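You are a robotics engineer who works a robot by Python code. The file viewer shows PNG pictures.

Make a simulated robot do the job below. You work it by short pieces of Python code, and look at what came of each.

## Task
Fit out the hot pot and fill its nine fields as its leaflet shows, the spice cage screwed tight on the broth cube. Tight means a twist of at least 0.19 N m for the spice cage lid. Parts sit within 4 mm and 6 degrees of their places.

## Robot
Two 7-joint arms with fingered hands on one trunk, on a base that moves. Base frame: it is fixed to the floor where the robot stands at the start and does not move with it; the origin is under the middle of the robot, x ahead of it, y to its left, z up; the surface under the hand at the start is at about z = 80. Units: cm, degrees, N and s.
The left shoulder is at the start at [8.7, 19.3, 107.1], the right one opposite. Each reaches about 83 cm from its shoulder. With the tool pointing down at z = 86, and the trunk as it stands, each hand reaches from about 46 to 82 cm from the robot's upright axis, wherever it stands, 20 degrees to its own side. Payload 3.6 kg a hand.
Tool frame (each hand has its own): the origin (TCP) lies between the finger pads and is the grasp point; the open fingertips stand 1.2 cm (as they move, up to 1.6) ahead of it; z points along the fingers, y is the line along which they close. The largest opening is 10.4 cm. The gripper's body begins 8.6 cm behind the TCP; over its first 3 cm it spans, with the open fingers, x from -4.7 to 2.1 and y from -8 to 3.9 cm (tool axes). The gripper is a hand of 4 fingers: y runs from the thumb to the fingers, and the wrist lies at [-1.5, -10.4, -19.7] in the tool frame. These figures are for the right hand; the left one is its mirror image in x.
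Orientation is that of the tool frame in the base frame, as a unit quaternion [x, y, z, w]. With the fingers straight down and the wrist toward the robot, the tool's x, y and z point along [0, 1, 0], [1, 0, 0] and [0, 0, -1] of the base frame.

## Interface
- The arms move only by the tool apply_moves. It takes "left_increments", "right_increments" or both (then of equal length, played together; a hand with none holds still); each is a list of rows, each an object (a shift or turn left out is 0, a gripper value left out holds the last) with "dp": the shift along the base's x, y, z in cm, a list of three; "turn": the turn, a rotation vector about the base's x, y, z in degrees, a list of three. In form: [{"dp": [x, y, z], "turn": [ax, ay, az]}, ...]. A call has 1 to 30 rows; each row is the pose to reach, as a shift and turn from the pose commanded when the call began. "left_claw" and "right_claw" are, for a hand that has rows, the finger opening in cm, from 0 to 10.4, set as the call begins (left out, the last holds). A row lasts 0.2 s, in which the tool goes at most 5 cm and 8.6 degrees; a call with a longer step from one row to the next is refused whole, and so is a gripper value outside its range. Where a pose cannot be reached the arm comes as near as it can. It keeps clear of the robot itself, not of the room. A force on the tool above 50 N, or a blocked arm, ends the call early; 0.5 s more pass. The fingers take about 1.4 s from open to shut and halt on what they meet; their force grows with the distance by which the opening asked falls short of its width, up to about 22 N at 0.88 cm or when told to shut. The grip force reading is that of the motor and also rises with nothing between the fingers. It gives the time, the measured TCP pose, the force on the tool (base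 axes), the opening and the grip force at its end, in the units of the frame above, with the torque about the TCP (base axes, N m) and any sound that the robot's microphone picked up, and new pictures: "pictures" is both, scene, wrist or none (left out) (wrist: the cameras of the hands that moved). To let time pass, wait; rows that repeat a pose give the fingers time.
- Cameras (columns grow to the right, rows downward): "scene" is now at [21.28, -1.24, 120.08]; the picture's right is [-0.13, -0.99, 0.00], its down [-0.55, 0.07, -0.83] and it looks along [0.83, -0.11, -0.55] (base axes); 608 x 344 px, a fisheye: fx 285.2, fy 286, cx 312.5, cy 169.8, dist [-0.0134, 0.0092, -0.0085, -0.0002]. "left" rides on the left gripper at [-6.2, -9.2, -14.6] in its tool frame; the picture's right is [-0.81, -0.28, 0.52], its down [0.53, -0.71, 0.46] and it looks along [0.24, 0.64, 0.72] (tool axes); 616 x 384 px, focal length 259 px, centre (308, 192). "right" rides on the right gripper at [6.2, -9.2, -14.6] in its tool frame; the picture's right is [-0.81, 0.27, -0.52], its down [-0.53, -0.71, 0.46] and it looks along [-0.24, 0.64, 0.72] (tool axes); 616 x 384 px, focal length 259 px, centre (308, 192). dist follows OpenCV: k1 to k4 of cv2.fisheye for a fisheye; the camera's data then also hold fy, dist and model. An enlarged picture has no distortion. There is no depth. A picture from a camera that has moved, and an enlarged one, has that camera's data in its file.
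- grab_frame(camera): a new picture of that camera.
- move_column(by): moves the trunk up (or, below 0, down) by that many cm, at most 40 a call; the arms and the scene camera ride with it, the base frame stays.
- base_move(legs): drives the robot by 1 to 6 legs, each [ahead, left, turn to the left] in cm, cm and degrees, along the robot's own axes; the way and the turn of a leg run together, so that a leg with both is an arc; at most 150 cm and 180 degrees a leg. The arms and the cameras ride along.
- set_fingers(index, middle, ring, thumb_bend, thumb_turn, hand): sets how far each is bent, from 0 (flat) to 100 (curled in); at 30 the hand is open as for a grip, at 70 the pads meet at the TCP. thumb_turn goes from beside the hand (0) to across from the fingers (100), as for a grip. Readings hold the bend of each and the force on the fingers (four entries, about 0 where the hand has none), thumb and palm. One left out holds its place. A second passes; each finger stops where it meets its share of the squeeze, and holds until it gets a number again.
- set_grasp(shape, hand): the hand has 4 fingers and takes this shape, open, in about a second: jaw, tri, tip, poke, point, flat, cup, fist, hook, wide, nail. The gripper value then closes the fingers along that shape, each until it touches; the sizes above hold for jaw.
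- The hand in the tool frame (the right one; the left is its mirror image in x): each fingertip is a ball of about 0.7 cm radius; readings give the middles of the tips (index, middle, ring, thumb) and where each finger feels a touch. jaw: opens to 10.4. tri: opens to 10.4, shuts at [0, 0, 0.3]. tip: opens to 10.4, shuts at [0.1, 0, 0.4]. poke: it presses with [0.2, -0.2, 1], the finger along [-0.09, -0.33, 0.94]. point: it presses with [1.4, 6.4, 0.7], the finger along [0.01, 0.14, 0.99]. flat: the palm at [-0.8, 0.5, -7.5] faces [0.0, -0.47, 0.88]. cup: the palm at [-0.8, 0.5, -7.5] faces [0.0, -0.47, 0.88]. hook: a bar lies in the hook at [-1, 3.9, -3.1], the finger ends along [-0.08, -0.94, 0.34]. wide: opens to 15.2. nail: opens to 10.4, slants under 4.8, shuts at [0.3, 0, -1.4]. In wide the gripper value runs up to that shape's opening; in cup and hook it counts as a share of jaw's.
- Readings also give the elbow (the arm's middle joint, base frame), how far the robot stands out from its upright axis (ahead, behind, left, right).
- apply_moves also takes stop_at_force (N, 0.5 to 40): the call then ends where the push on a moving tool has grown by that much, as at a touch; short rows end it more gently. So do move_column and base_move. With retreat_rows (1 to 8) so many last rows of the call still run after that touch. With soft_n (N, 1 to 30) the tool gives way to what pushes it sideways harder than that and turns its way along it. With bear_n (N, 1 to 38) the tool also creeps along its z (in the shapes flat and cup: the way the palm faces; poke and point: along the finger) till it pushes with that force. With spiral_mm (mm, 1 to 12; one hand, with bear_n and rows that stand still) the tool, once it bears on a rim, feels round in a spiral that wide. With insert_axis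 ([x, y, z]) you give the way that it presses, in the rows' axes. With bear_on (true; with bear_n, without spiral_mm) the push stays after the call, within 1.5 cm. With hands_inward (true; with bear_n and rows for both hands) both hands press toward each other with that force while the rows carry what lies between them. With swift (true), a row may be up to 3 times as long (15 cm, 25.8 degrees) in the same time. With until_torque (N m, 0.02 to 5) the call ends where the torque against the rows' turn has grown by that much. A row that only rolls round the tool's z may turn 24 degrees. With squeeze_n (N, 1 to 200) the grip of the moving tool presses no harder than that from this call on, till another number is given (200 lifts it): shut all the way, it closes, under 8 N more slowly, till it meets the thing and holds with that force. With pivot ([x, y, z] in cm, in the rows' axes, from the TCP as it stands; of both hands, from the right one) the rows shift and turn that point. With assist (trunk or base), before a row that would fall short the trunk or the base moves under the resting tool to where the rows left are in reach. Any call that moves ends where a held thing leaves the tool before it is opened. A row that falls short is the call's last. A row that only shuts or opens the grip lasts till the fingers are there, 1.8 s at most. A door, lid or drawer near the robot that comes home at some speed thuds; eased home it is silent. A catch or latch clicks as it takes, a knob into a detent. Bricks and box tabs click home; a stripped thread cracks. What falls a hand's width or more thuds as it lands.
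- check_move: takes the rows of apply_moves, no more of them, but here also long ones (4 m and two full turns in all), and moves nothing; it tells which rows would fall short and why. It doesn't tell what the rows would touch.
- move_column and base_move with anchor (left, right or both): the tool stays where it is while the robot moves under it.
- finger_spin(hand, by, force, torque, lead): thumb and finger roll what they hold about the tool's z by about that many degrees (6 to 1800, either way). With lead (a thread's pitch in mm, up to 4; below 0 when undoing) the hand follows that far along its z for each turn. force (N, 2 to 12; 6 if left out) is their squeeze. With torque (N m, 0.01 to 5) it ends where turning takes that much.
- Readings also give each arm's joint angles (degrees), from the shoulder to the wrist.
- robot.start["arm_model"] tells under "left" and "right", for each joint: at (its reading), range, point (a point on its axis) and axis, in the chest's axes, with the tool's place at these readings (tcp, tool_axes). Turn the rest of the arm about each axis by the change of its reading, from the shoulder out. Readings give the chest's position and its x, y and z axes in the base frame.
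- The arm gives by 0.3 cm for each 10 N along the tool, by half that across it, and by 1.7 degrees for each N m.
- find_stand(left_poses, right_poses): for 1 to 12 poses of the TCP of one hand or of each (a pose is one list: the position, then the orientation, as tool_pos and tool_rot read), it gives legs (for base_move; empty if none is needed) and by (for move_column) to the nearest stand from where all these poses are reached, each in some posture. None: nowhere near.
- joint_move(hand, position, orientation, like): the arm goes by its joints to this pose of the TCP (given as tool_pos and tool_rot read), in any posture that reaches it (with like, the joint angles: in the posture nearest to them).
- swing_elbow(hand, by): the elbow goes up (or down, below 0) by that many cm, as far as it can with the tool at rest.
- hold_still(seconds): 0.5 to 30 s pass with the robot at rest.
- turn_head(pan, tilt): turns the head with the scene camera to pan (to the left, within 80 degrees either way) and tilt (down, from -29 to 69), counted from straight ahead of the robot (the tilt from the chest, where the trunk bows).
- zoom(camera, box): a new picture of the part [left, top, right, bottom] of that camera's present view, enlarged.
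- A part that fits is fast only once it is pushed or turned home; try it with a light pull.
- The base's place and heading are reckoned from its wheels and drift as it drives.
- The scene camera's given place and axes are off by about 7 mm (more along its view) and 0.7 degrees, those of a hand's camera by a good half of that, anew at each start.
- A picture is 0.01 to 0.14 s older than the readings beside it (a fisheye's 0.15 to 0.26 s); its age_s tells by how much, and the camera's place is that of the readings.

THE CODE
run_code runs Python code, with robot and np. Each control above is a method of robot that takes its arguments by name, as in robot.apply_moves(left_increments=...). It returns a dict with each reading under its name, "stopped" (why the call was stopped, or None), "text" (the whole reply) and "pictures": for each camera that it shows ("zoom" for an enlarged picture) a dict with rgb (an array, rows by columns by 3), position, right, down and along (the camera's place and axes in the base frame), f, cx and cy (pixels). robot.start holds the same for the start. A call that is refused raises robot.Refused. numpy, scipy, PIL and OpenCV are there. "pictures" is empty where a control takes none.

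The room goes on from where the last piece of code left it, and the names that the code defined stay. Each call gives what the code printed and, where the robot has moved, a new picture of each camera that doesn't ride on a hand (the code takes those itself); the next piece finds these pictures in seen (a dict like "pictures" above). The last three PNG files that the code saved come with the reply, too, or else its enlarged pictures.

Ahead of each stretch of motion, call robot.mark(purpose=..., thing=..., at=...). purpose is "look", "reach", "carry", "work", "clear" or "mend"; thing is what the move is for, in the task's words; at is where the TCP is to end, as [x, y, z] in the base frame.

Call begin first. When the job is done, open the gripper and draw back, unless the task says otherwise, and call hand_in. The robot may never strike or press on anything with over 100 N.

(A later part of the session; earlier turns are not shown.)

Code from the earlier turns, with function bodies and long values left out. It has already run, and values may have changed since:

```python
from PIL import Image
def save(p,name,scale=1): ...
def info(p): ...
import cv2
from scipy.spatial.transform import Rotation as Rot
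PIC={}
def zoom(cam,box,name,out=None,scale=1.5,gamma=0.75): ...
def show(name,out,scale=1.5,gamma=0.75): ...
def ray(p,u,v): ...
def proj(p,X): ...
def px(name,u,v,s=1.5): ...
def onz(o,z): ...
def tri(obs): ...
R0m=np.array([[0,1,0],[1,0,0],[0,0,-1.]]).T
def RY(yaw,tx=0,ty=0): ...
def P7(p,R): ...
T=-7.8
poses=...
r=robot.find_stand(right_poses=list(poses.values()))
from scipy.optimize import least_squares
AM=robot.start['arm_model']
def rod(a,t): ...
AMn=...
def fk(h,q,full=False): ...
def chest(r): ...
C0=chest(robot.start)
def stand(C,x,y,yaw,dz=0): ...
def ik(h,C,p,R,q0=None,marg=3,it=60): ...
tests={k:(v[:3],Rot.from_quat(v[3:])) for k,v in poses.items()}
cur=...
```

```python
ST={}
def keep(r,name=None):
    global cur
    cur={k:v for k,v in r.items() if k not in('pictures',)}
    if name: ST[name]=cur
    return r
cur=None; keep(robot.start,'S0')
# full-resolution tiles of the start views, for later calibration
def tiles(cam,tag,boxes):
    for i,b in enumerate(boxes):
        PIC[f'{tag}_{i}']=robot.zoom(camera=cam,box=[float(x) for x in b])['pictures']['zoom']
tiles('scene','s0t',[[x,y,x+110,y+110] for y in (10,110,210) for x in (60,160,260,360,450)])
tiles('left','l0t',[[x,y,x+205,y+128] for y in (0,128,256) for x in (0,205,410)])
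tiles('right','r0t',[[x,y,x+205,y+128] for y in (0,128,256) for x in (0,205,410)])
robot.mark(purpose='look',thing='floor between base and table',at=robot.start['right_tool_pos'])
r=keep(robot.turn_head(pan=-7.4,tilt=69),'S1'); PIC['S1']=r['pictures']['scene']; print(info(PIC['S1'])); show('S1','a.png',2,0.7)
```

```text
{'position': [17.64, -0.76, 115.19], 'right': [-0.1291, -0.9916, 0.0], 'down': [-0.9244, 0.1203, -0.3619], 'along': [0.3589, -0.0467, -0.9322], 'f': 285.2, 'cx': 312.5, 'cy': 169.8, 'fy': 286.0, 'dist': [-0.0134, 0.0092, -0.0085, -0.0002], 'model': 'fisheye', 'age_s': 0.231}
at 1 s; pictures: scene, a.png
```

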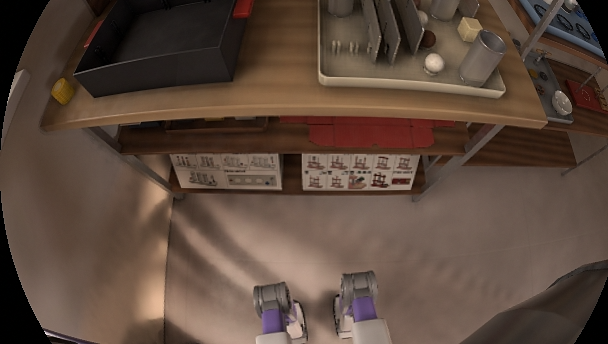

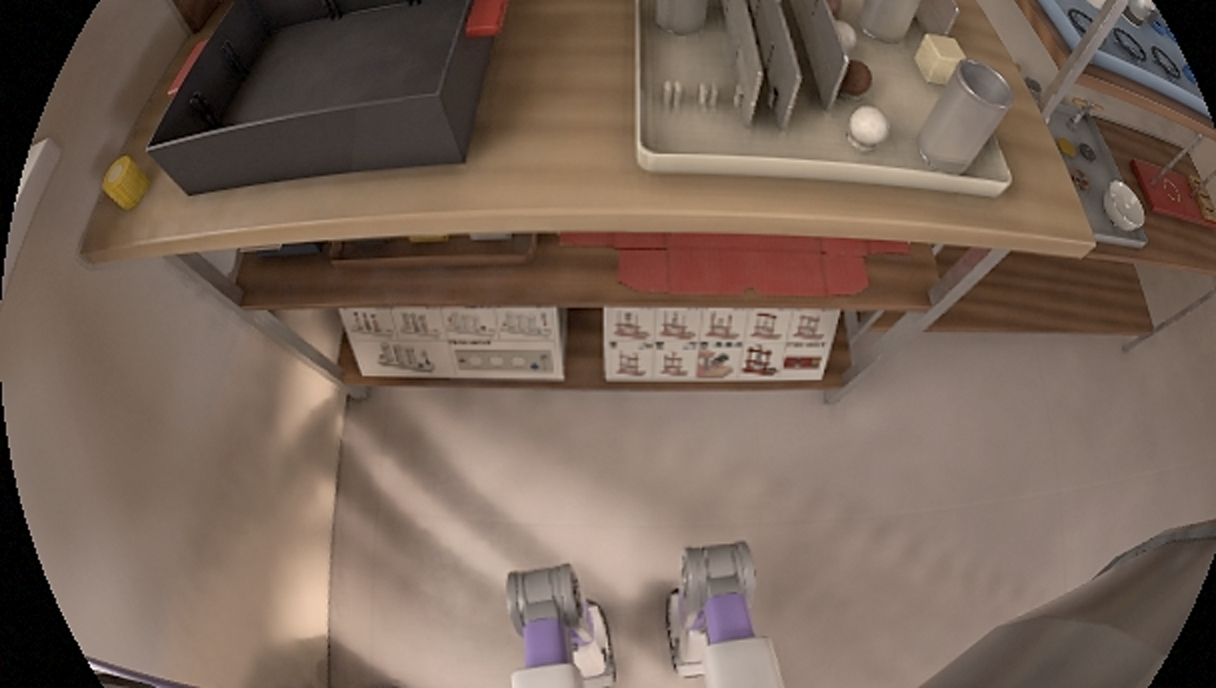

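```python
tiles('scene','s1t',[[x,y,x+110,y+110] for y in (0,) for x in (40,130,220,310,400,470)])
print('wall floor',onz(px('S1',329,640,2),0),onz(px('S1',345,410,2),0))
print('legs',onz(px('S1',356,398,2),0),onz(px('S1',830,403,2),0),'shelf leg',onz(px('S1',1125,350,2),0))
print('knees',onz(px('S1',545,566,2),40),onz(px('S1',717,543,2),40))
print('table corners',onz(px('S1',80,252,2),80),onz(px('S1',1095,243,2),80))
print('sill',tri([px('S1',48,140,2),px('S0',33,207,1)]), tri([px('L0',213,535),px('S0',33,207,1)]))
print('shelf far corner',tri([px('s0_right',432,92),px('R0',850,113)]))
print('shelf post', tri([px('s0_right',770,565),px('S1',1048,117,2)]))
def ik(h,C,p,R,q0=None,marg=3,it=80):
    m=AMn[h];pc=C[1].T@(np.array(p,float)-C[0]);Rc=C[1].T@R.as_matrix()
    lo=m['rg'][:,0]+marg;hi=m['rg'][:,1]-marg;q=np.clip(np.array(m['at'] if q0 is None else q0,float),lo,hi)
    for k in range(it):
        t,Rr,pts,axs=fk(h,q,True);e=np.r_[pc-t,20*Rot.from_matrix(Rc@Rr.T).as_rotvec()];n=np.linalg.norm(e)
        if n<0.01:break
        J=np.r_[np.cross(axs,t-pts).T,20*axs.T];free=np.ones(7,bool)
        for _ in range(4):
            Jf=J*free;dq=np.degrees(Jf.T@np.linalg.solve(Jf@Jf.T+(0.3+n)*np.eye(6),e))
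            bad=((q<=lo+1e-6)&(dq<0))|((q>=hi-1e-6)&(dq>0))
            if not bad.any():break
            free&=~bad
        s=np.abs(dq).max();dq*=min(1,15/max(s,1e-9));q=np.clip(q+dq,lo,hi)
        if s<0.005:break
    return q,n
for st in [(10,0,0,0),(15,0,0,0),(15,5,0,0),(20,0,0,0),(15,0,15,0),(15,-5,15,0),(20,0,15,0),(15,0,30,0),(15,-5,30,0),(20,5,-8,0)]:
    C=stand(C0,*st);print(st,{k:round(float(ik('right',C,*v)[1]),1) for k,v in tests.items()})
```

```text
wall floor [ 1.82 65.58  0.  ] [53.4  58.61  0.  ]
legs [55.96 55.76 -0.  ] [ 41.68 -48.85   0.  ] shelf leg [  39.59 -154.08    0.  ]
knees [16.9   9.85 40.  ] [ 16.99 -12.7   40.  ]
table corners [49.6  56.87 80.  ] [ 35.34 -49.38  80.  ]
sill (array([57.94, 56.81, 90.94]), [0.03, 0.03]) (array([56.33, 54.35, 92.28]), [0.12, 0.12])
shelf far corner (array([ 22.34,  -9.14, 119.86]), [5.65, 5.65])
shelf post (array([ 49.44, -49.56,  82.15]), [0.02, 0.02])
(10, 0, 0, 0) {'div3': 0.0, 'div4': 2.3, 'div1': 0.0, 'pl1': 0.3, 'pl2': 0.0, 'pc1': 0.0, 'pc2': 0.0, 'cage': 0.0, 'cup2': 0.0, 'cube': 0.0, 'cup4': 0.0, 'fl': 5.6}
(15, 0, 0, 0) {'div3': 0.0, 'div4': 0.0, 'div1': 0.0, 'pl1': 0.0, 'pl2': 0.0, 'pc1': 0.0, 'pc2': 0.0, 'cage': 0.0, 'cup2': 0.0, 'cube': 0.0, 'cup4': 1.5, 'fl': 3.3}
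(15, 5, 0, 0) {'div3': 0.0, 'div4': 1.4, 'div1': 0.0, 'pl1': 0.0, 'pl2': 0.0, 'pc1': 0.0, 'pc2': 0.0, 'cage': 0.0, 'cup2': 0.0, 'cube': 0.0, 'cup4': 0.0, 'fl': 0.6}
(20, 0, 0, 0) {'div3': 0.0, 'div4': 0.0, 'div1': 0.0, 'pl1': 0.0, 'pl2': 0.8, 'pc1': 0.0, 'pc2': 0.0, 'cage': 0.0, 'cup2': 0.0, 'cube': 0.0, 'cup4': 3.2, 'fl': 1.2}
(15, 0, 15, 0) {'div3': 0.0, 'div4': 0.0, 'div1': 0.0, 'pl1': 0.0, 'pl2': 0.0, 'pc1': 0.0, 'pc2': 0.0, 'cage': 0.0, 'cup2': 0.0, 'cube': 0.0, 'cup4': 2.0, 'fl': 0.0}
(15, -5, 15, 0) {'div3': 0.0, 'div4': 0.0, 'div1': 0.0, 'pl1': 0.0, 'pl2': 0.0, 'pc1': 0.0, 'pc2': 0.0, 'cage': 0.0, 'cup2': 0.0, 'cube': 0.0, 'cup4': 4.4, 'fl': 0.6}
(20, 0, 15, 0) {'div3': 0.0, 'div4': 0.0, 'div1': 0.0, 'pl1': 0.0, 'pl2': 0.0, 'pc1': 0.0, 'pc2': 0.0, 'cage': 0.0, 'cup2': 0.0, 'cube': 0.0, 'cup4': 4.9, 'fl': 0.0}
(15, 0, 30, 0) {'div3': 0.0, 'div4': 0.0, 'div1': 0.0, 'pl1': 0.0, 'pl2': 0.0, 'pc1': 0.0, 'pc2': 0.0, 'cage': 0.0, 'cup2': 0.0, 'cube': 0.0, 'cup4': 8.3, 'fl': 0.0}
(15, -5, 30, 0) {'div3': 0.0, 'div4': 0.0, 'div1': 0.0, 'pl1': 0.0, 'pl2': 0.0, 'pc1': 0.0, 'pc2': 0.0, 'cage': 0.0, 'cup2': 0.0, 'cube': 0.0, 'cup4': 7.2, 'fl': 0.0}
(20, 5, -8, 0) {'div3': 0.0, 'div4': 0.0, 'div1': 0.0, 'pl1': 0.0, 'pl2': 0.6, 'pc1': 0.0, 'pc2': 0.0, 'cage': 0.0, 'cup2': 0.0, 'cube': 0.0, 'cup4': 0.0, 'fl': 1.8}
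at 1 s; pictures: 075_zoom.png, 076_zoom.png, 077_zoom.png
```

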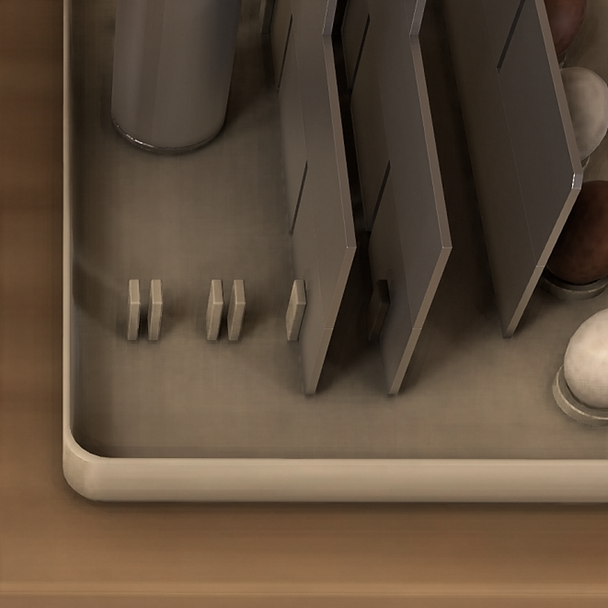

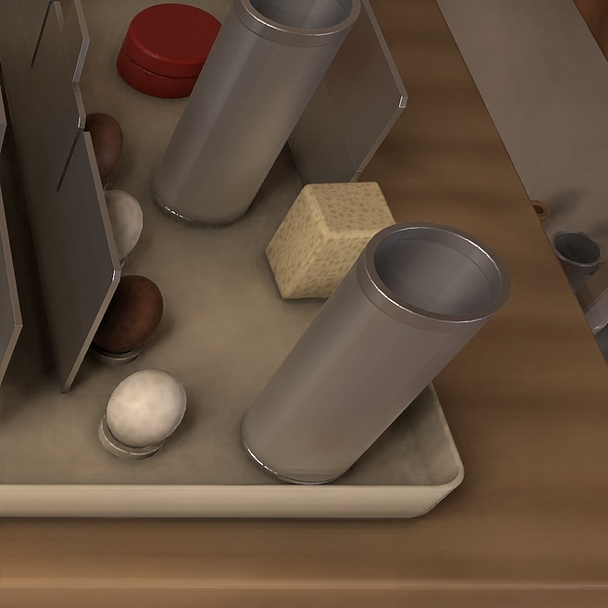

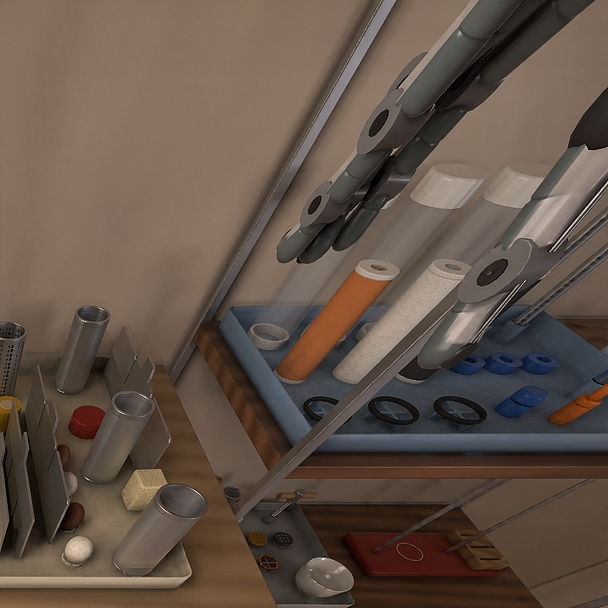

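```python
U=np.array([np.cos(np.radians(T)),np.sin(np.radians(T)),0]);V=np.array([-U[1],U[0],0])
def onu(o,u):
    c,d=ray(PIC[o[0]],o[1],o[2]);X=c+d*(u-c@U)/(d@U);return X,X@V
print('post',onu(px('s0_right',770,565),58),onu(px('s0_right',905,290),58),'far post',onu(px('s0_right',432,92),95))
print('leaflet BR',tri([px('S0',254,131,1),px('L0',522,148)]),'TL',tri([px('S0',201,95,1),px('L0',372,158)]))
def best(h,C,p,yaws,marg=5):
    return min(ik(h,C,p,RY(y),marg=marg)[1] for y in yaws)
pc=np.array([63,22.3,0])
def fld(i,j,z): return pc+U*8.2*i+V*10.2*j+np.array([0,0,z])
TS={'div3':([63.5,-24,88],[82]),'div3h':([63.5,-24,99],[82]),'div4':([73,-41.5,88],[82]),'div4h':([73,-41.5,99],[82]),'div1':([58.5,-16,88],[82]),'div1h':([58.5,-16,99],[82]),
'pl1':(fld(.5,0,87),[T]),'pl1h':(fld(.5,0,98),[T]),'pl2':(fld(-.5,0,87),[T]),'pl2h':(fld(-.5,0,98),[T]),'pc1':(fld(0,.5,87),[82]),'pc1h':(fld(0,.5,98),[82]),
'cube':([85,-25,81.5],[0,30,60]),'cup2':([82.4,-35,88],[0,30,60]),'cup4':([45,-33,88],[0,30,60,90]),'cup4h':([45,-33,98],[0,30,60,90]),'ball':([46,-26,82],[0,30,60,90]),'tofu':([85,-13,82],[0,30,60]),
'fl':(fld(1,1,83),[T,82]),'f':(fld(1,0,88),[T,40,82]),'l':(fld(0,1,88),[T,40,82]),'lh':(fld(0,1,100),[T,40,82]),'nh':(fld(-1,0,100),[T,40,82]),'nr':(fld(-1,-1,83),[T,82])}
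for st in [(15,0,0,0),(15,3,10,0),(13,3,15,0),(12,0,20,0),(15,3,10,5),(17,3,10,5),(17,3,10,10),(13,3,15,5),(13,0,20,5)]:
    C=stand(C0,*st);print(st,{k:round(float(e),1) for k,v in TS.items() if (e:=best('right',C,*v))>0.05})
```

```text
post (array([ 51.31, -52.8 ,  79.62]), np.float64(-45.35214336301204)) (array([ 51.63, -50.42,  94.99]), np.float64(-42.95066950397788)) far post (array([ 87.91, -58.27,  86.3 ]), np.float64(-45.79900041538559))
leaflet BR (array([79.62,  4.66, 92.33]), [0.26, 0.26]) TL (array([ 85.09,  18.39, 100.22]), [1.55, 1.55])
(15, 0, 0, 0) {'div4h': 0.1, 'pl1h': 0.1, 'pl2': 0.8, 'pl2h': 0.6, 'fl': 3.8, 'l': 1.7, 'lh': 2.1}
(15, 3, 10, 0) {'div4h': 0.3}
(13, 3, 15, 0) {'div4': 0.3, 'div4h': 1.1}
(12, 0, 20, 0) {'div4h': 0.1}
(15, 3, 10, 5) {}
(17, 3, 10, 5) {}
(17, 3, 10, 10) {}
(13, 3, 15, 5) {'div4': 0.4, 'div4h': 0.5}
(13, 0, 20, 5) {}
at 1 s; pictures: none, as the robot has not moved
```

```python
TS2=dict(TS); TS2['div4']=([73,-41.5,88],[-98]); TS2['div4h']=([73,-41.5,99],[-98]); TS2['div3m']=([63.5,-24,88],[-98]); TS2['div3mh']=([63.5,-24,99],[-98])
for st in [(15,3,10,0),(15,5,10,0),(17,5,10,0),(15,5,10,5),(17,5,10,5),(15,8,5,0),(17,8,5,5),(17,3,10,5)]:
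    C=stand(C0,*st);print(st,{k:round(float(e),1) for k,v in TS2.items() if (e:=best('right',C,*v))>0.05})
C=stand(C0,17,4,10,0)
for k in ['div3','div3m','div4','div4h','pl1','pl1h','pl2','pl2h','pc1','pc1h']:
    q,e=ik('right',C,TS2[k][0],RY(TS2[k][1][0]));pts=fk('right',q,True)[2];el=C[1]@pts[3]+C[0];print(k,q.round(),round(e,2),'elbow',el,el@U,el@V)
```

```text
(15, 3, 10, 0) {'div3mh': 5.3}
(15, 5, 10, 0) {'div3mh': 5.8}
(17, 5, 10, 0) {'div4h': 0.6}
(15, 5, 10, 5) {'div3mh': 2.1}
(17, 5, 10, 5) {'div3mh': 3.1}
(15, 8, 5, 0) {'div3mh': 3.8}
(17, 8, 5, 5) {'div3mh': 1.3}
(17, 3, 10, 5) {'div3mh': 2.4}
div3 [ 51.  96. -20. 106. 128. -67. -66.] 0.0 elbow [ 36.19 -43.78 109.98] 41.79647761536789 -38.46313958211806
div3m [ 157.   62. -128.  121.   86. -110.  160.] 0.0 elbow [ 48.09 -36.99 114.62] 52.66363786745201 -30.1163796310858
div4 [ 115.   73.  -77.   87.   54. -112.  114.] 0.0 elbow [ 45.52 -39.95 105.82] 50.52138865469307 -33.39923816095047
div4h [ 166.   67. -126.   83.   70. -111.  111.] 0.0 elbow [ 45.29 -38.77 115.42] 50.13723410195792 -32.26388505712677
pl1 [ 113.    3.  -79.   95.   42. -110.   98.] 0.0 elbow [ 58.89  -6.69 101.44] 59.252550813311636 1.3681688066098445
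pl1h [ 131.    2.  -78.   92.   60. -111.   98.] 0.0 elbow [ 59.05  -6.45 111.38] 59.37978581966209 1.6199226941380391
pl2 [ 122.   -2.  -89.  105.   56. -111.  118.] 0.0 elbow [ 58.75  -4.23 106.1 ] 58.77809655944085 3.777275981459383
pl2h [ 139.   -2.  -83.  101.   72. -112.  115.] 0.01 elbow [ 57.72  -4.5  115.18] 57.79937381075513 3.3715088970134146
pc1 [101.   7. -61.  91.  65. -77.   1.] 0.0 elbow [57.91 -9.5  96.12] 58.66821379520879 -1.5509102241998365
pc1h [113.   4. -55.  87.  73. -86.   4.] 0.0 elbow [ 59.3   -7.59 102.78] 59.781193790570846 0.5259291318023871
at 1 s; pictures: none, as the robot has not moved
```

```python
def stand_ok(st,p,R,h='right'):
    Rz=Rot.from_euler('z',st[2],degrees=True)
    pp=Rz.inv().apply(np.array(p,float)-np.array([st[0],st[1],st[3]]))
    r=robot.find_stand(**{h+'_poses':[P7(pp,Rz.inv()*R)]})
    return (r.get('legs')==[] and abs(r.get('by') or 0)<0.1)
import time
t0=time.time()
keys=['div3','div3h','div4','div4h','div1h','pl1','pl1h','pl2','pl2h','pc1','pc1h','cube','cup2','cup4','cup4h','ball','fl','l','lh','nh','nr']
for st in [(15,4,10,0),(15,4,20,0),(15,4,20,5),(13,6,15,0),(15,0,30,0),(13,3,25,0)]:
    print(st,[k for k in keys if not any(stand_ok(st,TS2[k][0],RY(y)) for y in TS2[k][1])],round(time.time()-t0))
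```

```text
(15, 4, 10, 0) ['div4', 'div4h', 'pl1', 'pl1h', 'pl2h', 'cube', 'cup2', 'fl', 'l', 'lh'] 7
(15, 4, 20, 0) ['cup2', 'fl'] 14
(15, 4, 20, 5) ['cup2', 'fl'] 20
(13, 6, 15, 0) ['div4', 'div4h', 'pl2h', 'cube', 'cup2', 'fl'] 27
(15, 0, 30, 0) ['fl'] 33
(13, 3, 25, 0) ['div4h', 'cup2', 'fl'] 40
at 1 s; pictures: scene
```

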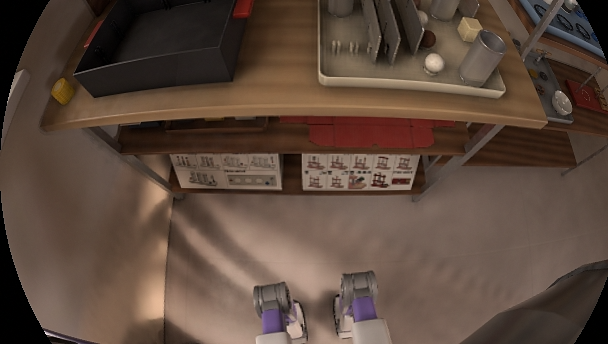

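```python
robot.mark(purpose='reach',thing='long divider',at=[63.9,-8,106.8])
r=keep(robot.turn_head(pan=-33,tilt=48),'S2'); PIC['S2']=r['pictures']['scene']
r=keep(robot.base_move(legs=[[15.75,-3.5,25]]),'S3'); PIC['S3']=r['pictures']['scene']; print(r['text']); show('S3','a.png',2,0.75)
for c,n in(('left','L3'),('right','R3')):
    PIC[n]=robot.grab_frame(camera=c)['pictures'][c]
show('L3','b.png');show('R3','c.png')
```

```text
t: 4.7
left_tool_pos: [55.2, 33.89, 106.25]
left_tool_rot: [0.54, 0.842, 0.0, -0.001]
left_ft_force: [0.6, -0.1, -0.7]
left_torque: [0.01, 0.03, 0.05]
left_finger_gap: 10.36
left_grasp_force: 0.1
left_shape: jaw
left_bend: [30.0, 30.0, 30.0, 30.0, 97.0]
left_finger forces: [0.0, 0.0, 0.0, 0.0, 0.0, 0.0]
left_fingertips: [[-0.56, 5.76, 0.3], [1.15, 5.9, 0.39], [2.84, 5.95, 0.02], [-0.01, -5.91, 0.24]]
left_joint angles: [121.4, 39.7, -46.7, 116.6, 68.0, -115.2, 60.3]
left_elbow: [30.78, 48.41, 107.93]
right_tool_pos: [63.44, -8.09, 106.81]
right_tool_rot: [0.538, 0.843, 0.0, 0.0]
right_ft_force: [0.0, -0.4, 0.4]
right_torque: [0.02, -0.01, 0.01]
right_finger_gap: 10.39
right_grasp_force: 0.1
right_shape: jaw
right_bend: [30.0, 30.0, 30.0, 30.0, 97.0]
right_finger forces: [0.0, 0.0, 0.0, 0.0, 0.0, 0.0]
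right_fingertips: [[0.68, 5.79, 0.3], [-1.11, 5.87, 0.47], [-2.72, 5.9, 0.02], [-0.01, -5.9, 0.17]]
right_joint angles: [107.2, 66.8, -20.6, 131.4, 86.7, -115.2, 51.7]
right_elbow: [55.48, -34.05, 105.77]
trunk travel left (down, up): [-30.0, 23.6]
robot x, y, heading: [15.25, 0.32, 24.8]
stands out: [57.8, 28.4, 45.1, 55.3]
chest position: [22.02, 2.92, 108.17]
chest axes: [[0.7507, 0.3457, -0.563], [-0.4183, 0.9083, 0.0001], [0.5114, 0.2355, 0.8264]]
head pan, tilt: [-33.1, 48.1]
at 5 s; pictures: scene, a.png, b.png, c.png
```

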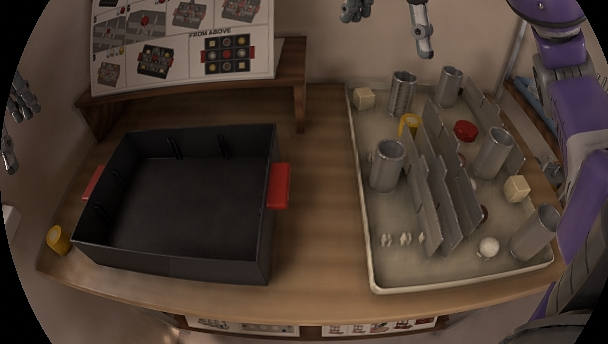

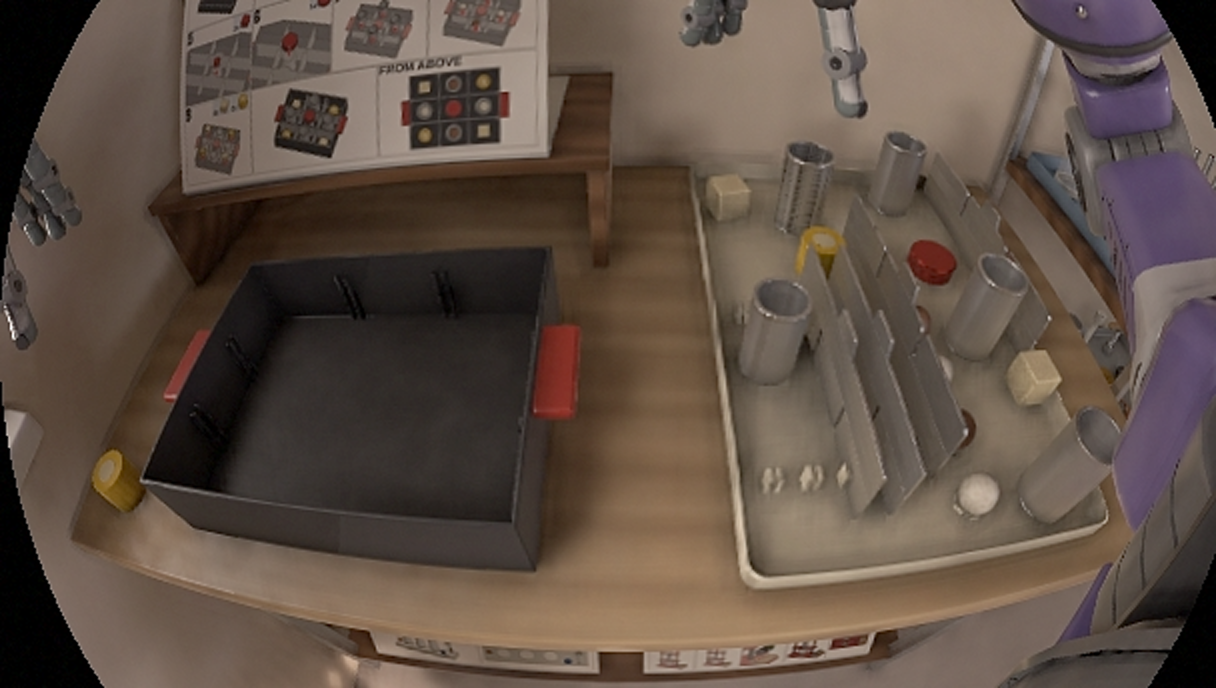

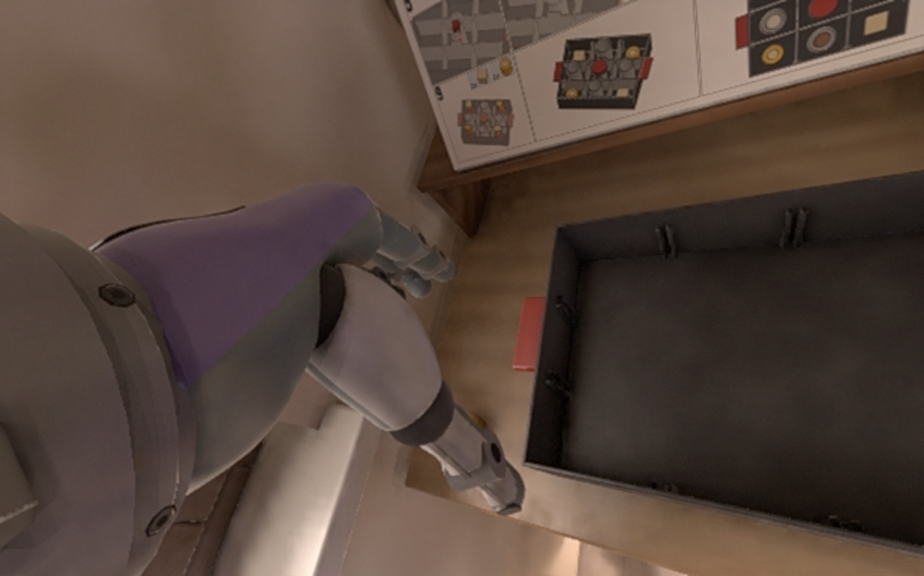

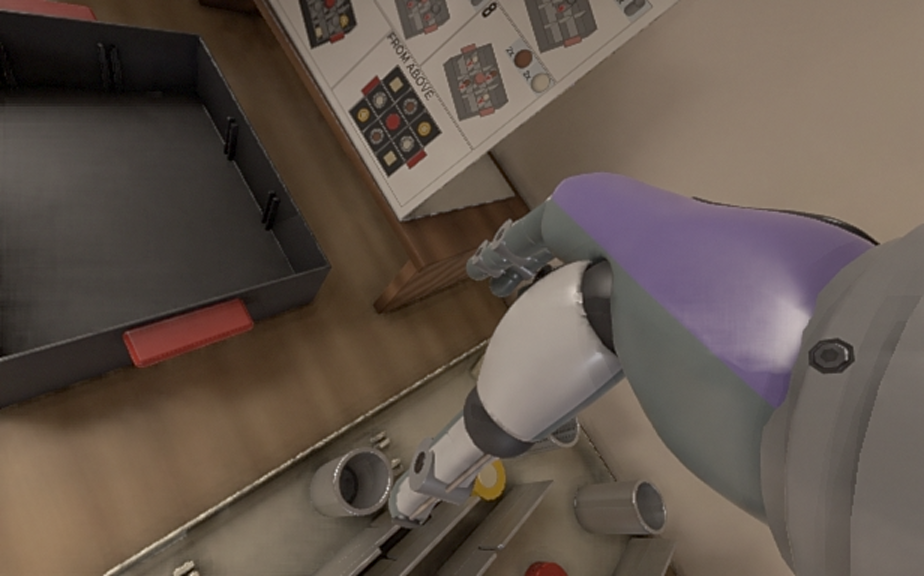

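```python
zoom('scene',[88,0,185,97],'s3_leaf','a.png')
zoom('left',[260,0,460,125],'l3_leaf','b.png',1.8)
zoom('scene',[185,15,275,90],'s3_leaf2','c.png')
tiles('scene','s3t',[[x,y,x+110,y+110] for y in (0,100,200) for x in (30,120,210,300,390,470)])
tiles('left','l3t',[[x,y,x+205,y+128] for y in (0,128,256) for x in (205,410)])
tiles('right','r3t',[[x,y,x+205,y+128] for y in (0,128,256) for x in (0,205,410)])
```

```text
at 5 s; pictures: a.png, b.png, c.png
```

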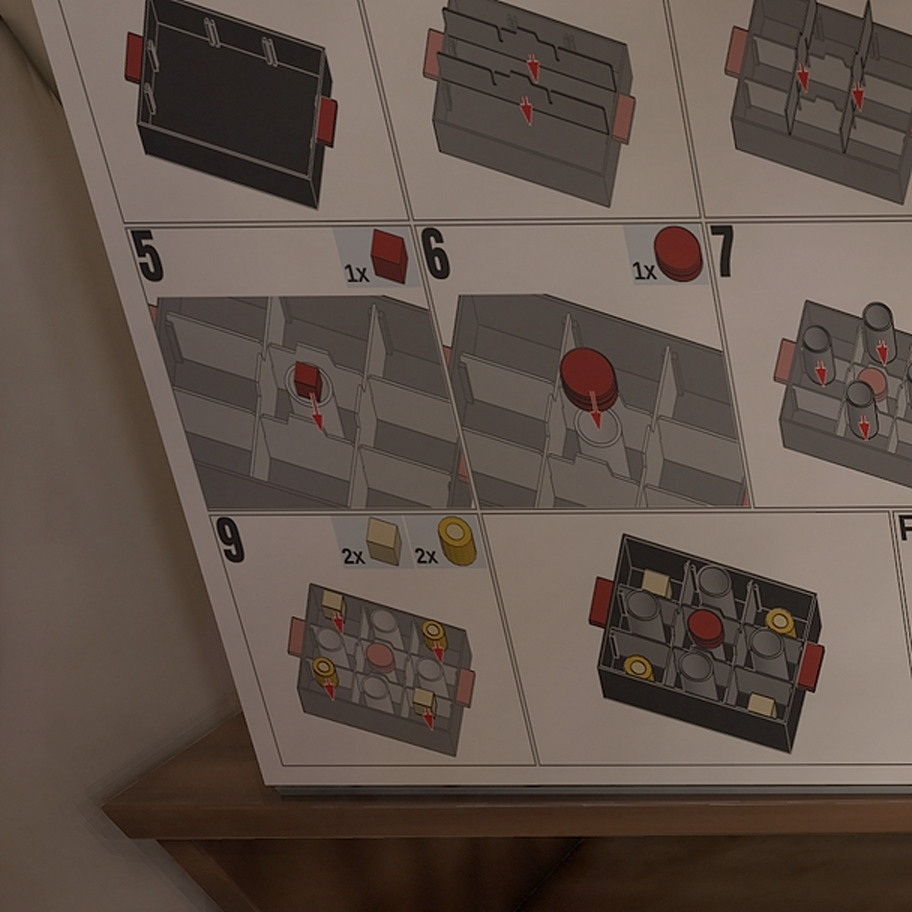

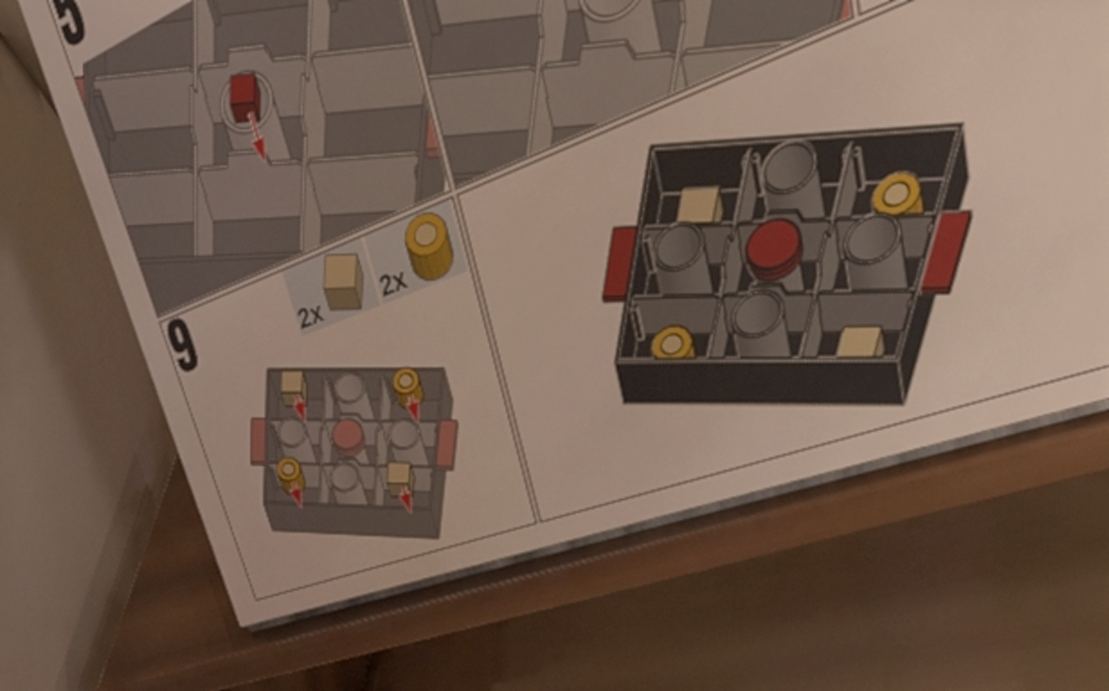

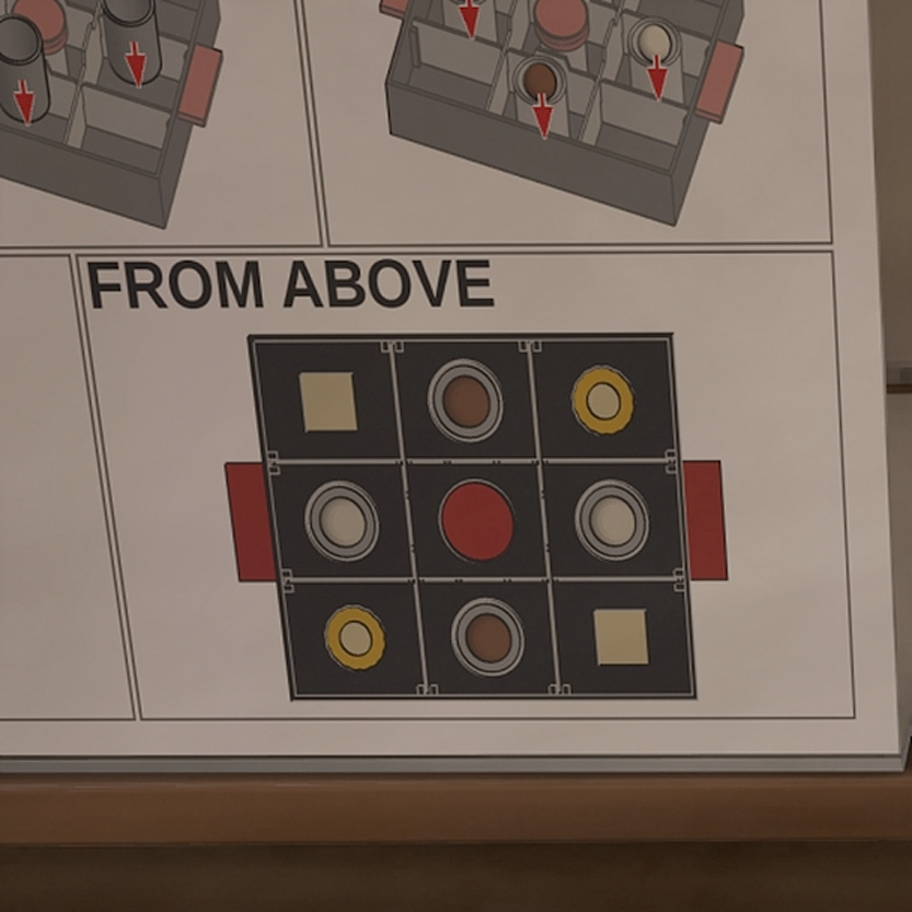

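```python
def px(name,u,v,s=1.5): return (name,u/s,v/s)
VIEW={}  # view id -> dict(cam, stand, c, R)
def camR(p):
    M=np.c_[p['right'],p['down'],p['along']];u,s,vt=np.linalg.svd(M);return u@vt
def viewof(name):
    p=PIC[name]
    if 'view' in p: return p['view']
    cam='scene' if (p['rgb'].shape[1]==608) else None
    for k,v in VIEW.items():
        if np.allclose(v['c'],p['position'],atol=0.011) and np.allclose(v['R'],camR(p),atol=2e-4): p['view']=k;return k
    raise Exception('no view '+name)
def addview(k,cam,st):
    p=PIC[k];VIEW[k]=dict(cam=cam,stand=st,c=np.array(p['position'],float),R=camR(p));p['view']=k
for k,c,s in [('S0','scene',0),('S1','scene',0),('S2','scene',0),('L0','left',0),('R0','right',0),('S3','scene',1),('L3','left',1),('R3','right',1)]: addview(k,c,s)
for k in PIC: viewof(k)
CAL={c:np.zeros(6) for c in('scene','left','right')};STD={0:np.zeros(3),1:np.zeros(3)};VN={}
def vpose(k,CAL_=None,STD_=None,VN_=None):
    v=VIEW[k];x=(CAL_ or CAL)[v['cam']]+(VN if VN_ is None else VN_).get(k,0);s=(STD_ or STD)[v['stand']]
    c=v['c']+v['R']@x[:3];R=v['R']@Rot.from_rotvec(np.radians(x[3:])).as_matrix()
    Rz=Rot.from_euler('z',s[2],degrees=True).as_matrix()
    return Rz@c+np.array([s[0],s[1],0]),Rz@R
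def normxy(p,u,v):
    x=(u-p['cx'])/p['f']; y=(v-p['cy'])/p.get('fy',p['f'])
    if p.get('model')=='fisheye':
        x,y=cv2.fisheye.undistortPoints(np.array([[[x,y]]],float),np.eye(3),np.array(p['dist'],float))[0,0]
    return np.array([x,y,1.])
def ray(p,u,v):
    c,R=vpose(p['view']);d=R@normxy(p,u,v);return c,d/np.linalg.norm(d)
def proj(p,X):
    c,R=vpose(p['view']);q=(np.atleast_2d(X)-c)@R;xy=q[:,:2]/np.maximum(q[:,2:3],1e-3)
    if p.get('model')=='fisheye':
        xy=cv2.fisheye.distortPoints(xy[None].astype(float),np.eye(3),np.array(p['dist'],float))[0]
    return np.c_[xy[:,0]*p['f']+p['cx'],xy[:,1]*p.get('fy',p['f'])+p['cy']]
def sample(view,X,shape):
    "best-resolution colour at 3D points X from all stored pictures of a view"
    out=np.zeros(shape+(3,),np.uint8);ok=np.zeros(shape,bool)
    for n in sorted([n for n in PIC if PIC[n].get('view')==view],key=lambda n:PIC[n]['f']):
        p=PIC[n];uv=proj(p,X).reshape(shape+(2,)).astype(np.float32)-0.5;h,w=p['rgb'].shape[:2]
        m=(uv[...,0]>1)&(uv[...,0]<w-2)&(uv[...,1]>1)&(uv[...,1]<h-2)
        if not m.any(): continue
        a=cv2.remap(p['rgb'],uv[...,0],uv[...,1],cv2.INTER_CUBIC);out[m]=a[m];ok|=m
    return out,ok
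def plane_img(view,O,e1,e2,w,h,res):
    a,b=np.meshgrid((np.arange(int(w/res))+.5)*res,(np.arange(int(h/res))+.5)*res)
    X=O+a[...,None]*e1+b[...,None]*e2
    return sample(view,X.reshape(-1,3),a.shape)
BR=tri([px('S3',549,157,2),px('R3',400,220),px('L0',522,148)]);BL=tri([px('S3',184,194,2),px('L3',455,171)]);TP=tri([px('S0',260,7,1),px('S3',548,0,2)])
print(BR,BL)
print(tri([px('s3_leaf2',77,255),px('R3',386,29),px('L0',362,152)]))
```

```text
(array([78.12,  4.54, 93.38]), [0.65, 0.27, 0.47]) (array([86.97, 47.12, 91.93]), [0.18, 0.18])
(array([ 84.08,  19.33, 101.96]), [0.8, 0.28, 0.74])
at 5 s; pictures: none, as the robot has not moved
```

```python
e1=-V.copy();up=U*np.sin(np.radians(38))+np.array([0,0,np.cos(np.radians(38))]);e2=-up
O=np.array([86.3,47.2,92.3])+V*2+up*32
RES=0.05
LV=['S0','L0','S3','L3','R3'];RI={v:plane_img(v,O,e1,e2,48,35,RES) for v in LV}
sift=cv2.SIFT_create(4000,contrastThreshold=0.015)
def gray(a): return cv2.cvtColor(a,cv2.COLOR_RGB2GRAY)
KP={v:sift.detectAndCompute(cv2.createCLAHE(2,(4,4)).apply(cv2.GaussianBlur(gray(RI[v][0]),(0,0),1.2)),cv2.erode(RI[v][1].astype(np.uint8),np.ones((15,15)))) for v in LV}
HH={'S3':np.eye(3)}
for v in LV:
    if v=='S3':continue
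    m=cv2.BFMatcher().knnMatch(KP['S3'][1],KP[v][1],k=2);g=[a for a,b in m if a.distance<0.8*b.distance]
    A=np.float32([KP['S3'][0][a.queryIdx].pt for a in g]);B=np.float32([KP[v][0][a.trainIdx].pt for a in g])
    k=np.linalg.norm(A-B,axis=1)<80
    H,inl=cv2.findHomography(A[k],B[k],cv2.RANSAC,1.5);HH[v]=H;print(v,len(g),inl.sum())
W={v:cv2.warpPerspective(RI[v][0],HH[v],(960,700),flags=cv2.WARP_INVERSE_MAP|cv2.INTER_CUBIC) for v in LV}
Image.fromarray(np.vstack([np.hstack([W['S0'],W['L0']]),np.hstack([W['S3'],W['L3']]),np.hstack([W['R3'],W['R3']*0])])).resize((1280,1400)).save('a.png')
```

```text
S0 1029 704
L0 982 627
L3 672 356
R3 719 373
at 5 s; pictures: a.png
```

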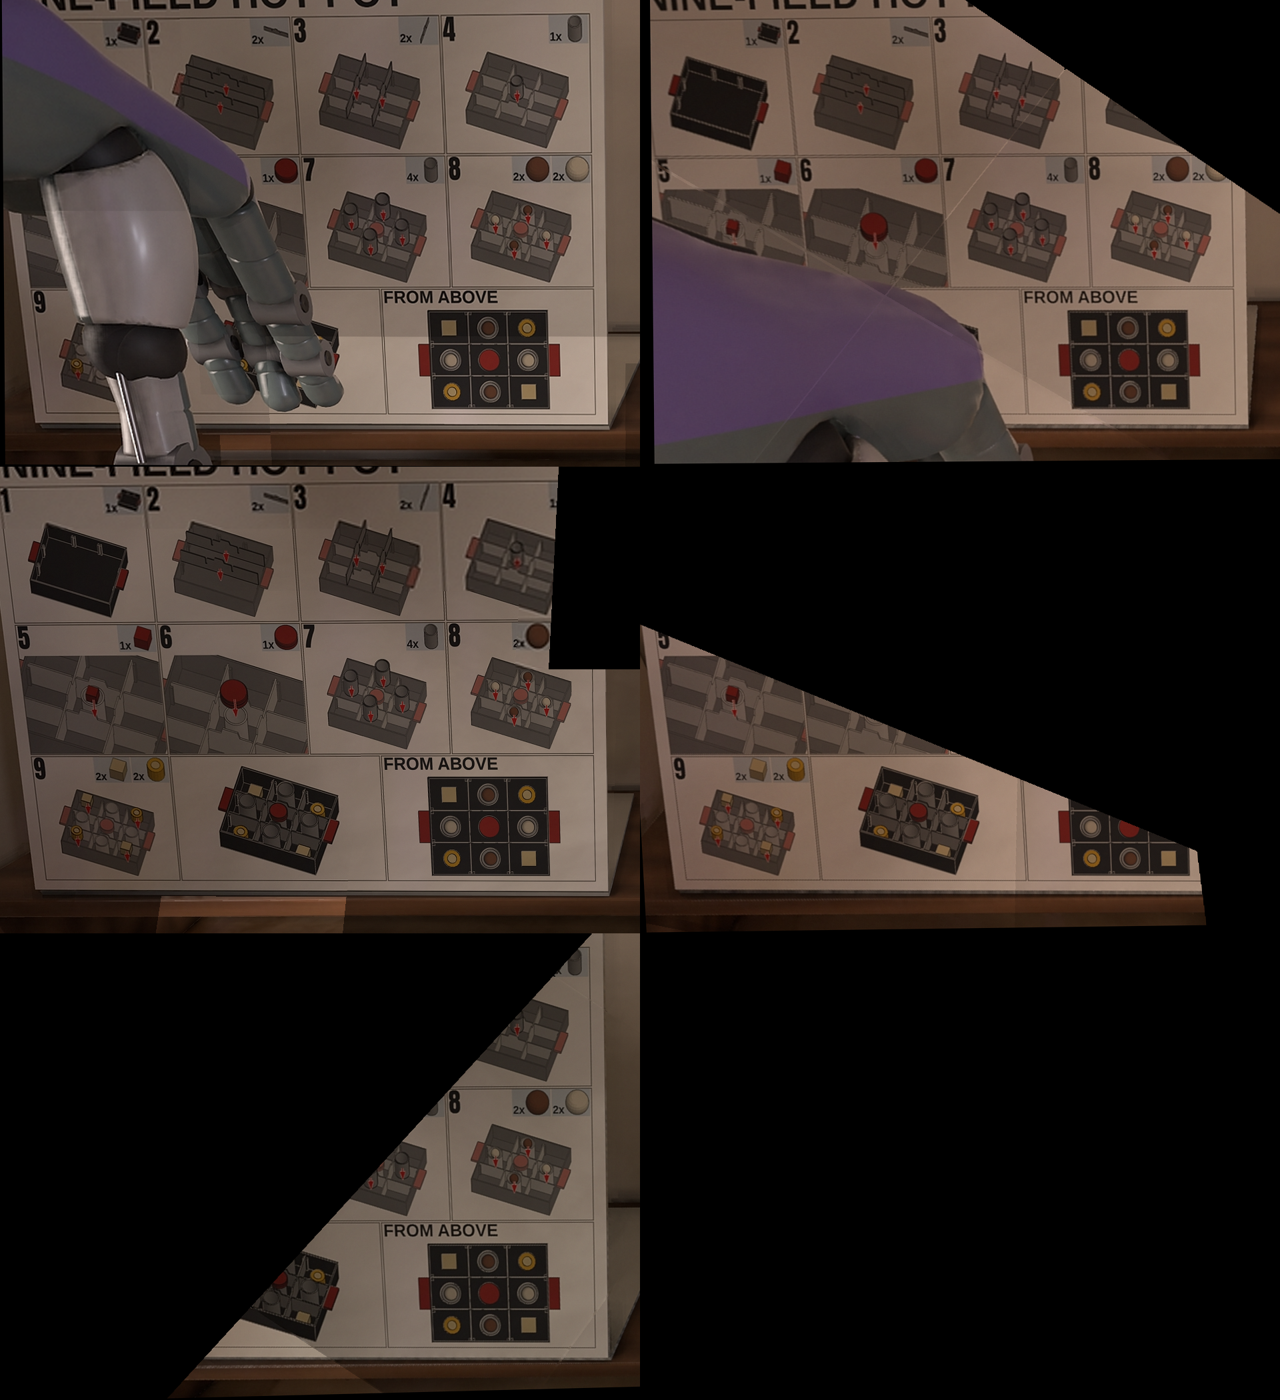

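```python
OBS=[] # (point, view, dir in camera frame, sigma deg)
def camdir(view,X):
    c,R=vpose(view);d=R.T@(X-c);return d/np.linalg.norm(d)
def prep(a): 
    g=np.log(gray(a).astype(np.float32)+8);return cv2.GaussianBlur(g,(0,0),1.5)-cv2.GaussianBlur(g,(0,0),7)
def match(A,B,x,y,hw=16,sr=5):
    x,y=int(x),int(y)
    if min(x,y)<hw+sr or x>=A.shape[1]-hw-sr or y>=A.shape[0]-hw-sr: return None
    m=cv2.matchTemplate(B[y-hw-sr:y+hw+sr+1,x-hw-sr:x+hw+sr+1],A[y-hw:y+hw+1,x-hw:x+hw+1],cv2.TM_CCOEFF_NORMED)
    j,i=np.unravel_index(m.argmax(),m.shape)
    if i in(0,2*sr) or j in(0,2*sr): return None
    f=lambda a,b,c:(a-c)/(2*(a-2*b+c)-1e-9)
    return np.array([x+i-sr+f(*m[j,i-1:i+2]),y+j-sr+f(*m[j-1:j+2,i])]),m[j,i]
G={v:prep(W[v]) for v in LV}
msk=np.zeros((700,960),np.uint8);msk[30:615,60:800]=1;msk[320:615,800:890]=1
cs=cv2.goodFeaturesToTrack(G['S3'],60,0.02,50,mask=msk,blockSize=15)[:,0]
PTS={}
for i,(x,y) in enumerate(cs):
    o=[]
    for v in LV:
        m=match(G['S3'],G[v],x,y)
        if m and m[1]>0.9:
            q=cv2.perspectiveTransform(m[0][None,None],HH[v])[0,0];X=O+(q[0]+.5)*RES*e1+(q[1]+.5)*RES*e2
            o.append((f'lf{i}',v,camdir(v,X),0.04))
    if len(o)>=3: OBS+=o
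print(len(OBS),{v:sum(o[1]==v for o in OBS) for v in LV})
def tri_obs(name):
    A=np.zeros((3,3));b=np.zeros(3)
    for o in OBS:
        if o[0]==name:
            c,R=vpose(o[1]);d=R@o[2];M=np.eye(3)-np.outer(d,d);A+=M;b+=M@c
    return np.linalg.solve(A+1e-9*np.eye(3),b)
from PIL import ImageDraw
CROP={}
def montage(items,out,half=1.5,size=200,cols=6,gamma=0.6):
    "items: (name, X, view)"
    rows=(len(items)+cols-1)//cols;M=Image.new('RGB',(cols*size,rows*size));CROP.clear();D=ImageDraw.Draw(M)
    for k,(n,X,v) in enumerate(items):
        c,R=vpose(v);X=np.array(X,float);d=(X-c)/np.linalg.norm(X-c);a=np.cross(d,[0,0,1.]);a/=np.linalg.norm(a);b=np.cross(d,a)
        O_=X-half*a-half*b;res=2*half/size
        im,ok=plane_img(v,O_,a,b,2*half+1e-6,2*half+1e-6,res);im=im[:size,:size].astype(float)
        im=255*np.clip(im/max(np.percentile(im,99.5),40),0,1)**gamma
        x0,y0=(k%cols)*size,(k//cols)*size;M.paste(Image.fromarray(im.astype(np.uint8)),(x0,y0))
        D.rectangle([x0,y0,x0+size,y0+size],outline=(0,0,0));D.text((x0+3,y0+2),f'{n} {v}',fill=(0,255,0))
        for s in(-1,1):
            D.line([x0+size/2+s*7,y0+size/2,x0+size/2+s*13,y0+size/2],fill=(0,255,255));D.line([x0+size/2,y0+size/2+s*7,x0+size/2,y0+size/2+s*13],fill=(0,255,255))
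        CROP[(k//cols,k%cols)]=(n,v,R.T@(O_-c),R.T@a*res,R.T@b*res,size)
    M.save(out)
def pick(lst,sig=0.06,store=True):
    out=[]
    for x,y in lst:
        size=next(iter(CROP.values()))[5];key=(int(y//size),int(x//size));n,v,o,a,b,_=CROP[key]
        d=o+a*(x-key[1]*size)+b*(y-key[0]*size);d/=np.linalg.norm(d)
        if store:
            OBS[:]=[q for q in OBS if not(q[0]==n and q[1]==v)];OBS.append((n,v,d,sig))
        out.append((n,v,d,sig))
    return out
P0={'pFR':[73.2,5,87.3],'pNR':[48.4,8.6,87.3],'pNL':[52.9,39.5,87.3],'pFL':[77.5,36,87.3],'pNRb':[48.4,8.6,80],'pNLb':[52.9,39.5,80],'pFRb':[73.2,5,80]}
it=[]
for n,vs in [('pFR','S0 L0 R0 S3 R3'),('pNR','S0 S1 L0 S3'),('pNL','S0 S1 L0 S3 L3'),('pFL','S3 L3'),('pNRb','S0 S1 L0 S3'),('pNLb','S0 S1 S3'),('pFRb','R0 R3')]:
    it+=[(n,P0[n],v) for v in vs.split()]
montage(it,'a.png',half=2.2,size=240,cols=5)
```

```text
138 {'S0': 36, 'L0': 34, 'S3': 38, 'L3': 9, 'R3': 21}
at 5 s; pictures: a.png
```

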